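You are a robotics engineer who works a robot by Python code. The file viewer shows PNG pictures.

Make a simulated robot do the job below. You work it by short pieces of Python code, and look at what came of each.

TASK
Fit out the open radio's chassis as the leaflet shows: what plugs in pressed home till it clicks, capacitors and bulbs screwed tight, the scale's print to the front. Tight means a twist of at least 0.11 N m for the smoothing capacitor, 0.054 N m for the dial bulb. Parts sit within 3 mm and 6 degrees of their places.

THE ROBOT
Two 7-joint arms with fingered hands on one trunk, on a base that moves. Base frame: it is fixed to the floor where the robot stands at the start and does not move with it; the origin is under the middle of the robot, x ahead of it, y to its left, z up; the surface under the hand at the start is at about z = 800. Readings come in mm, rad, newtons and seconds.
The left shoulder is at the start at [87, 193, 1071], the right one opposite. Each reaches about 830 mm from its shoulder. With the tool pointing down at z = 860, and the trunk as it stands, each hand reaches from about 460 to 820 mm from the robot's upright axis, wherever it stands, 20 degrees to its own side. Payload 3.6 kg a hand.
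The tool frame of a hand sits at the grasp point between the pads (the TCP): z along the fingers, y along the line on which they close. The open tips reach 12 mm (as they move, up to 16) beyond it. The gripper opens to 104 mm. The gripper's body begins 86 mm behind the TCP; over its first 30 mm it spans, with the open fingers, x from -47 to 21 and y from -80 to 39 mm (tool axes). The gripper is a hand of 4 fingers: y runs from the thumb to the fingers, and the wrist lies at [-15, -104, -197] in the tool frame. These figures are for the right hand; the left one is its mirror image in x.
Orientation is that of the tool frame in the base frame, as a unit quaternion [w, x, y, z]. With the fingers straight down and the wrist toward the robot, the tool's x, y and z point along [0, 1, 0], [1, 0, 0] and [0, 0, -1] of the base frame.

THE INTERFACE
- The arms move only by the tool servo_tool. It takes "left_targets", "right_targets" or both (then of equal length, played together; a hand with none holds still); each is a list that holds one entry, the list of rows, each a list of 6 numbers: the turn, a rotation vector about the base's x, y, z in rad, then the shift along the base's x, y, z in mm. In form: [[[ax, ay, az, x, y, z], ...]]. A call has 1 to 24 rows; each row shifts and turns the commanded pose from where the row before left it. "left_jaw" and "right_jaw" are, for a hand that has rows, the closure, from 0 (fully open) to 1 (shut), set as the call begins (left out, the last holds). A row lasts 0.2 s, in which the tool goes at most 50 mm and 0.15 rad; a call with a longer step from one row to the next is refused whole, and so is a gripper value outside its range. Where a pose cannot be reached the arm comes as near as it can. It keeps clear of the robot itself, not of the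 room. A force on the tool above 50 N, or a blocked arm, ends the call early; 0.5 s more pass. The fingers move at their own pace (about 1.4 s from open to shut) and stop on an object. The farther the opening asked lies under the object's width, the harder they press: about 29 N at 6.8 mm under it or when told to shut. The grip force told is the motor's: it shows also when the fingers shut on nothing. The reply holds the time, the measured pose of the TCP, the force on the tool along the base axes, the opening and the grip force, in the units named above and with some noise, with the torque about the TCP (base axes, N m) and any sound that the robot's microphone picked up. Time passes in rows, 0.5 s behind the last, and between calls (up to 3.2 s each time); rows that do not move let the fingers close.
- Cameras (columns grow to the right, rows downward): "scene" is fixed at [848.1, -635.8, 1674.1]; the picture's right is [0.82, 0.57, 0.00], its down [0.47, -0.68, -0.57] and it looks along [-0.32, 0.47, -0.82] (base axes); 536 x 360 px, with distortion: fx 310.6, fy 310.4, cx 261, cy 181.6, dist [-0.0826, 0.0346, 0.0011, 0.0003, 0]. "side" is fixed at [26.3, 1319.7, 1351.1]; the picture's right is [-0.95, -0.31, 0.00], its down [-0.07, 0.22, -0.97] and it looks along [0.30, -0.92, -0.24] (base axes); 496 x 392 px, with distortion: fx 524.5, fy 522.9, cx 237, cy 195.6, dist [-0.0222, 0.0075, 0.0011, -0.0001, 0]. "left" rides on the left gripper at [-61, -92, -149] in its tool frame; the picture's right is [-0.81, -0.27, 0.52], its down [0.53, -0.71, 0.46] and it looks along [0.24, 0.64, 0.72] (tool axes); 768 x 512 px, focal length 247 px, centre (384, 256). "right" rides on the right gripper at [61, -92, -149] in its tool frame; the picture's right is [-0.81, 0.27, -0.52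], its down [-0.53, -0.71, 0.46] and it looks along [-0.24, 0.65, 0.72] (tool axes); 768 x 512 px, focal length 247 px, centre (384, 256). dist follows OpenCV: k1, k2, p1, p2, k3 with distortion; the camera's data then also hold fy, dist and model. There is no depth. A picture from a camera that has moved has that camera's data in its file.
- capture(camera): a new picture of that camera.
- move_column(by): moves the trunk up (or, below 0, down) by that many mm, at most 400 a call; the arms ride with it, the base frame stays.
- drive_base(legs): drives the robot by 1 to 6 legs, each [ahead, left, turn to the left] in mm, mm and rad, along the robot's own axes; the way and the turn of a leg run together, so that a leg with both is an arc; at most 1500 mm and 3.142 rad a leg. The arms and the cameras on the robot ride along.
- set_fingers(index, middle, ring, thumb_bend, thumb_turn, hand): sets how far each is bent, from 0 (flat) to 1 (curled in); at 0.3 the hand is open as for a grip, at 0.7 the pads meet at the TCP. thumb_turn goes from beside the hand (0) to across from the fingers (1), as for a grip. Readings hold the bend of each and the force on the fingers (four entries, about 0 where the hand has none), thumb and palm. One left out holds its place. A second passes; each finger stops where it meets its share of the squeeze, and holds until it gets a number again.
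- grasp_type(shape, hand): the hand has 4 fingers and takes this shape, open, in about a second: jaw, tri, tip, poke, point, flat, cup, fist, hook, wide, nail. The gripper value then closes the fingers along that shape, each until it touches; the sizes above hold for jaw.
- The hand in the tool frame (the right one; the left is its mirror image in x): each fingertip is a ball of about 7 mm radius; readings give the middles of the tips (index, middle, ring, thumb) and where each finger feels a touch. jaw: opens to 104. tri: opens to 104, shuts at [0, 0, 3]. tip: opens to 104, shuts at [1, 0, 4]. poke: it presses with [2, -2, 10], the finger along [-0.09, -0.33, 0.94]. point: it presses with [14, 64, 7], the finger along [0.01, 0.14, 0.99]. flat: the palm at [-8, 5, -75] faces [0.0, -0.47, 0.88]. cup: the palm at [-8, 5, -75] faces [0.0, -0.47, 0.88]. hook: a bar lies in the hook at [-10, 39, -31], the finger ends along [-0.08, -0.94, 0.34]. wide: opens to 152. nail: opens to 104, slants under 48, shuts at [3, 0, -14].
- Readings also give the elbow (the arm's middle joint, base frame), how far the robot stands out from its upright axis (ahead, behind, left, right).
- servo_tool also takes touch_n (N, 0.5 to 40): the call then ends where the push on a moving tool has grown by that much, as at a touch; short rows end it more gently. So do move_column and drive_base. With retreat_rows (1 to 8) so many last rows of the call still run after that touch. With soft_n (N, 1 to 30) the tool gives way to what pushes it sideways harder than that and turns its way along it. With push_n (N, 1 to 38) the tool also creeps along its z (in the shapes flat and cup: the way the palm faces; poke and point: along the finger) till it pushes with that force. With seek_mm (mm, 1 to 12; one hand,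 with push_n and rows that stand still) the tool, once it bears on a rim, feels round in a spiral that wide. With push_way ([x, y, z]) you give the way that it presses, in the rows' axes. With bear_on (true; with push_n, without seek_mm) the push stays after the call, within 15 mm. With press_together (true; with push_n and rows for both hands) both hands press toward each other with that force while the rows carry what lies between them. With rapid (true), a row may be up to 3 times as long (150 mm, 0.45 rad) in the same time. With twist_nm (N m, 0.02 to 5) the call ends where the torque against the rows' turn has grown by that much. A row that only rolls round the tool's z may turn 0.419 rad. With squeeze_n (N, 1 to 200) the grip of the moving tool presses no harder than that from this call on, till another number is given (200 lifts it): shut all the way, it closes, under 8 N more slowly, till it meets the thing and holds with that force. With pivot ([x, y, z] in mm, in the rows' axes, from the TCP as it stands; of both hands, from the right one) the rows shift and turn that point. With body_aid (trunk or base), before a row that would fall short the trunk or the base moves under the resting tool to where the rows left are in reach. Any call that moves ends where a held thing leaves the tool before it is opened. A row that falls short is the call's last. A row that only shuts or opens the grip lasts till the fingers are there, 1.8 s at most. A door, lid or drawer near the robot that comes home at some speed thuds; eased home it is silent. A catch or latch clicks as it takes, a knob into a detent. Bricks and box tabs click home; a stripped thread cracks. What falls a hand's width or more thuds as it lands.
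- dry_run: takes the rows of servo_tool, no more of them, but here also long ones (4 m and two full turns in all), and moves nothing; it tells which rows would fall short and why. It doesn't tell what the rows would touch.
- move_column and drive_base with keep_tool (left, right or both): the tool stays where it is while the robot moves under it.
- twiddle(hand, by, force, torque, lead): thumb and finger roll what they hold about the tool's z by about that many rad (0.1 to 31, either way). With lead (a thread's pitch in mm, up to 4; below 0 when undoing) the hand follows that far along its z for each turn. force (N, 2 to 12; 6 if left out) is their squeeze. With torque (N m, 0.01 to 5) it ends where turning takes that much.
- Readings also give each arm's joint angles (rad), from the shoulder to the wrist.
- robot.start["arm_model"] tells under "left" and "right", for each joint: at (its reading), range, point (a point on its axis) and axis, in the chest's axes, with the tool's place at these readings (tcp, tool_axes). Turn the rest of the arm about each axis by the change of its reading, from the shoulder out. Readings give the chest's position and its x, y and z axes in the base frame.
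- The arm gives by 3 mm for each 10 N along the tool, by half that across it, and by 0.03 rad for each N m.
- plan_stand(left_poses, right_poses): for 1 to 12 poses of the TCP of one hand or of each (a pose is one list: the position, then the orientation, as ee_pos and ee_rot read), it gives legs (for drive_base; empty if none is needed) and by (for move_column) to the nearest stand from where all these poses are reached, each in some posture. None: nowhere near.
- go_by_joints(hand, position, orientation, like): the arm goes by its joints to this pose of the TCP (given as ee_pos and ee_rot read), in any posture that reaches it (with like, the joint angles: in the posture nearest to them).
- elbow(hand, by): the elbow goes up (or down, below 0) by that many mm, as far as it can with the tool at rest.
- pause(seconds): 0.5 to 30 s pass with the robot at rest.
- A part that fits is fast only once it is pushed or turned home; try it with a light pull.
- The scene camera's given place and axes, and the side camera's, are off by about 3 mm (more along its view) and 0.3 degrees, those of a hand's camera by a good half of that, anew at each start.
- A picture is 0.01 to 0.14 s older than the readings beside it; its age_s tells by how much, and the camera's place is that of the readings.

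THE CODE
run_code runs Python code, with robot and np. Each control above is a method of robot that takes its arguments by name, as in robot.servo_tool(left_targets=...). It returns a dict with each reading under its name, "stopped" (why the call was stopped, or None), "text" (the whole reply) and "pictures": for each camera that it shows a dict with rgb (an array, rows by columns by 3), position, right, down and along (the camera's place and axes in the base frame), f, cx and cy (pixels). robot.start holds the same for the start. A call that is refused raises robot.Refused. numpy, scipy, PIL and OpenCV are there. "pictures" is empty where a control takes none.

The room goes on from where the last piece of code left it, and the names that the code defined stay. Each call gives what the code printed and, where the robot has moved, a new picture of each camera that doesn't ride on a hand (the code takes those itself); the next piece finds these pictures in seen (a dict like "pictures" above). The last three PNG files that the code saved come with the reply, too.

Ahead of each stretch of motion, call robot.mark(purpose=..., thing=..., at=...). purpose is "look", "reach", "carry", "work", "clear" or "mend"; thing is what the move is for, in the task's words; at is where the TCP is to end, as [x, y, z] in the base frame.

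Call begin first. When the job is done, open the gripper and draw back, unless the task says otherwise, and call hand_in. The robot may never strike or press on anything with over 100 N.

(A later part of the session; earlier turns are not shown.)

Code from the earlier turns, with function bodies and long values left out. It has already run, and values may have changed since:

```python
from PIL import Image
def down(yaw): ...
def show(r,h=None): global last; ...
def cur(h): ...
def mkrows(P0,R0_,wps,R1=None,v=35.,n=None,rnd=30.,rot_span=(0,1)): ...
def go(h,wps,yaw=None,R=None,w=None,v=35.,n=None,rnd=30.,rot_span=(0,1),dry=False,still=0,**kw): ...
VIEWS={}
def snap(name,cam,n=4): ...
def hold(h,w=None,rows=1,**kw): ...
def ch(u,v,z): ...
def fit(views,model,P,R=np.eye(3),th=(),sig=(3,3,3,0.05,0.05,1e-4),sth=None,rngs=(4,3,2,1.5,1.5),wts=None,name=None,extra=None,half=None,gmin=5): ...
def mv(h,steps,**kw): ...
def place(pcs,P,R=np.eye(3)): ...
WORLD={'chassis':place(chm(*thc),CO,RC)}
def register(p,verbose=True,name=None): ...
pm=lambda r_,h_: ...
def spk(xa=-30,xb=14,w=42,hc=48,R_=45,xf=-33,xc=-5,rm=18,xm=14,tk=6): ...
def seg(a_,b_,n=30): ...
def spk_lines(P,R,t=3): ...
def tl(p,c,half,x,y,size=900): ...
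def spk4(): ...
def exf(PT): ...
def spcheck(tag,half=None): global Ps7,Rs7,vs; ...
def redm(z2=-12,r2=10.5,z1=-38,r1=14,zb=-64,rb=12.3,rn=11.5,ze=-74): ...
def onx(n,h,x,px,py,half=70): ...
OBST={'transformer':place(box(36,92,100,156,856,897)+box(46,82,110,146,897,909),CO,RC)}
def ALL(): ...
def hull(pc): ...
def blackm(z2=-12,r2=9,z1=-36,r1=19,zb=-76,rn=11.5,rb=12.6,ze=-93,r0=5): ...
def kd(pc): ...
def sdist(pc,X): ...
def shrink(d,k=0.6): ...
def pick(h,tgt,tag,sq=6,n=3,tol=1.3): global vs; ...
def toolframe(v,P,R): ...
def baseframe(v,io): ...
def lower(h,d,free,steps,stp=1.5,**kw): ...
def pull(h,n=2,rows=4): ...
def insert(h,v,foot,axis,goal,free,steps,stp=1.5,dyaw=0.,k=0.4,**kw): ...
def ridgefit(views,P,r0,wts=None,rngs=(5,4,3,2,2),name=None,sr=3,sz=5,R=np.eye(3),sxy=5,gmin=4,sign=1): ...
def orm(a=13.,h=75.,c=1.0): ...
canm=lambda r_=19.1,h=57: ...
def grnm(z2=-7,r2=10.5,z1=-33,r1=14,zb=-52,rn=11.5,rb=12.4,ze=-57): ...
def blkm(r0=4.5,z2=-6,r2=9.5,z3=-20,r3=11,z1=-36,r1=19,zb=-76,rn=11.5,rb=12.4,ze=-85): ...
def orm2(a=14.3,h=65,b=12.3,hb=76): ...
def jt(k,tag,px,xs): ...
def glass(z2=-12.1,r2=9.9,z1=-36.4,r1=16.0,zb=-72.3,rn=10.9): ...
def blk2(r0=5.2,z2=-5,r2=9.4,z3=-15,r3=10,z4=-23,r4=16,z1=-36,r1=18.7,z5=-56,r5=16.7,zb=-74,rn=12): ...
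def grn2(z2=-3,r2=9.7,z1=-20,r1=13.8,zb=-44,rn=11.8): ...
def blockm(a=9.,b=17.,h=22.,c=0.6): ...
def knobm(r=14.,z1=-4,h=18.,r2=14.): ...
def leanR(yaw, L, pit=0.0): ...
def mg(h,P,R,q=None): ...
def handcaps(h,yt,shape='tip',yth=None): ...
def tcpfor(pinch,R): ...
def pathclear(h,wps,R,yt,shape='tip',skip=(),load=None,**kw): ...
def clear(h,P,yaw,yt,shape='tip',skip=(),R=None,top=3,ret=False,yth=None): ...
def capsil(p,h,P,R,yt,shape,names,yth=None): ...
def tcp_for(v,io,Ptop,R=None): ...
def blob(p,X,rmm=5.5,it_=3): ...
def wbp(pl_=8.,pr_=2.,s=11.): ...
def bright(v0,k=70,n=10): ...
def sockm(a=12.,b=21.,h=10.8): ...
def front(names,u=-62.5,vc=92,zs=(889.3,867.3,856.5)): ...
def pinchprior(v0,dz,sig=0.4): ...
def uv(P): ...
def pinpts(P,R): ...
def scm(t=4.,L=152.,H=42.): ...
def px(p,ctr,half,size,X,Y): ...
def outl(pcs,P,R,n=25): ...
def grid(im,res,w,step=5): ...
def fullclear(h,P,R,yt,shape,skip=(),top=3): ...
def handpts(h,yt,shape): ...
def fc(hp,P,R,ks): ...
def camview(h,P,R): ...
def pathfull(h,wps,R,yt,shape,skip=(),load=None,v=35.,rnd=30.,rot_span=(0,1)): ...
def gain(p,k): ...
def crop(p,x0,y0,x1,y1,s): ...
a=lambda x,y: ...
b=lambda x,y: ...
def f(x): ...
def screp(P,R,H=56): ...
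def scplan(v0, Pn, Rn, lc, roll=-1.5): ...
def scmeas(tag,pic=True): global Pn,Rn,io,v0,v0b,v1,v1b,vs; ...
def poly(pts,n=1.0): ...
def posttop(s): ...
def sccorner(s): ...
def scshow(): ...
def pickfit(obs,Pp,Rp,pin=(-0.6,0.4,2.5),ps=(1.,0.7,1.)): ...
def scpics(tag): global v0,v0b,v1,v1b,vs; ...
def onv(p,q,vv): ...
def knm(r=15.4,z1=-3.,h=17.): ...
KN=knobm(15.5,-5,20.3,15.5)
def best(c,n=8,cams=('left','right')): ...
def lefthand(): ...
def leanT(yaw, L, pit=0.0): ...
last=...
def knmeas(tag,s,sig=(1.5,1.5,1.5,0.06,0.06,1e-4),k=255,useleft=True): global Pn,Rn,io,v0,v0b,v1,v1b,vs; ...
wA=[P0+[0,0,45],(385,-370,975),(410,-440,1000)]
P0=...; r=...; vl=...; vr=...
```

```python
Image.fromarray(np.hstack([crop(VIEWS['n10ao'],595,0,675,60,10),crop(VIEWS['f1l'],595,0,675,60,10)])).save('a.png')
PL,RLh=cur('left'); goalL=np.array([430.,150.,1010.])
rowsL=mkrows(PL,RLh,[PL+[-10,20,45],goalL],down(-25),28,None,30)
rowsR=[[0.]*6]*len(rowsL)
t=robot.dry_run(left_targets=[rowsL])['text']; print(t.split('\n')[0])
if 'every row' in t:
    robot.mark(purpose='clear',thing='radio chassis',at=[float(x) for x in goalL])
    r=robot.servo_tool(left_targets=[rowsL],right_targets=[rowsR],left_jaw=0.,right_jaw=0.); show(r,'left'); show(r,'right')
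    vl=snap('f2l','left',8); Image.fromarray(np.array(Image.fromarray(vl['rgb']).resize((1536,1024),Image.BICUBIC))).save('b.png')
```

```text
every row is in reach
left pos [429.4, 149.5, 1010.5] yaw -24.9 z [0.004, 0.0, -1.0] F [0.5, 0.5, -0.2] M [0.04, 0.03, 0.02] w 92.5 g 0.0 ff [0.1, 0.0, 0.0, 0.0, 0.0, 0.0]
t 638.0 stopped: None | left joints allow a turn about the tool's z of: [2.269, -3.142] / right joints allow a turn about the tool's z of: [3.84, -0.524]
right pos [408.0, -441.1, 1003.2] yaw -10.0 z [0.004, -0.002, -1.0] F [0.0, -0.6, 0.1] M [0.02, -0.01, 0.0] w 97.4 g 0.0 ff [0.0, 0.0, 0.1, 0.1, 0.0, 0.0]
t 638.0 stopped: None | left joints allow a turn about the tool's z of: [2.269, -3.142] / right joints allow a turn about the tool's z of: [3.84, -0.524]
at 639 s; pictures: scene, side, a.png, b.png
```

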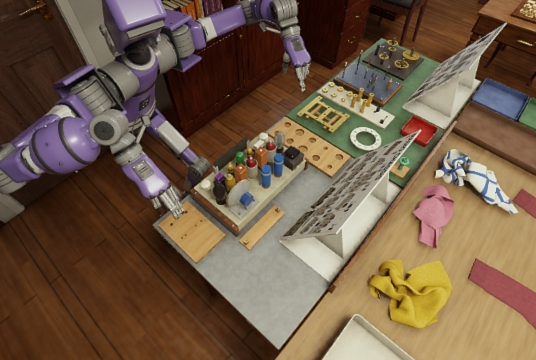

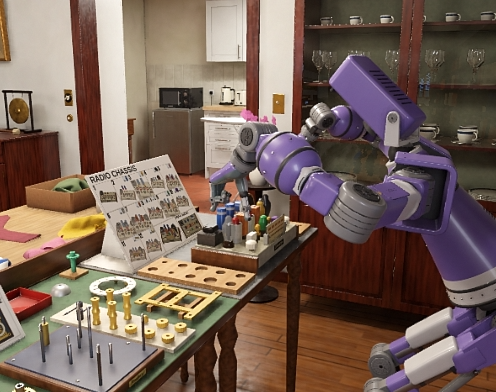

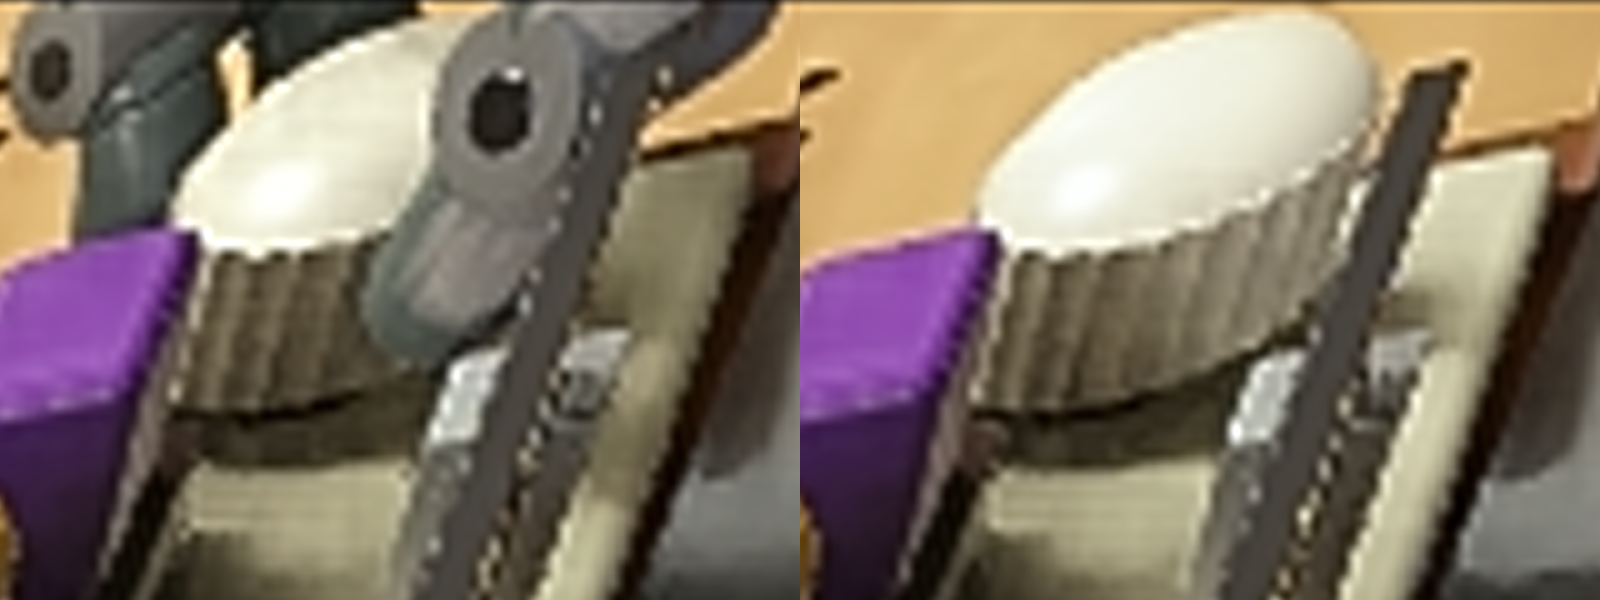

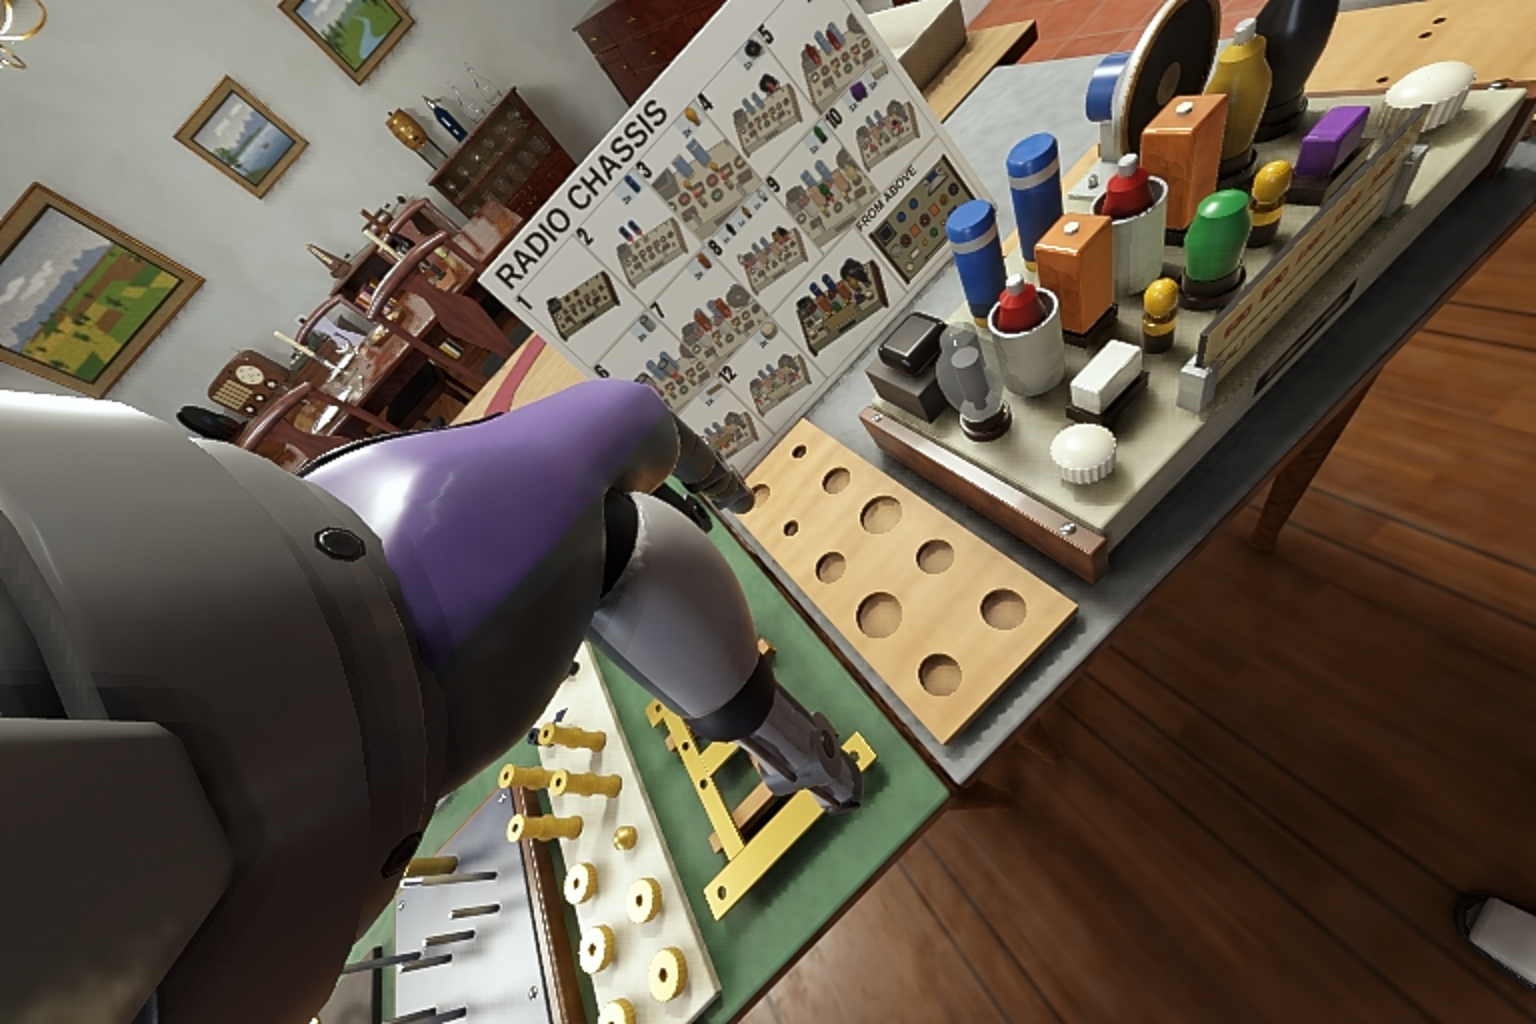

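Request:
hand_in()

```text
Handed in.
```

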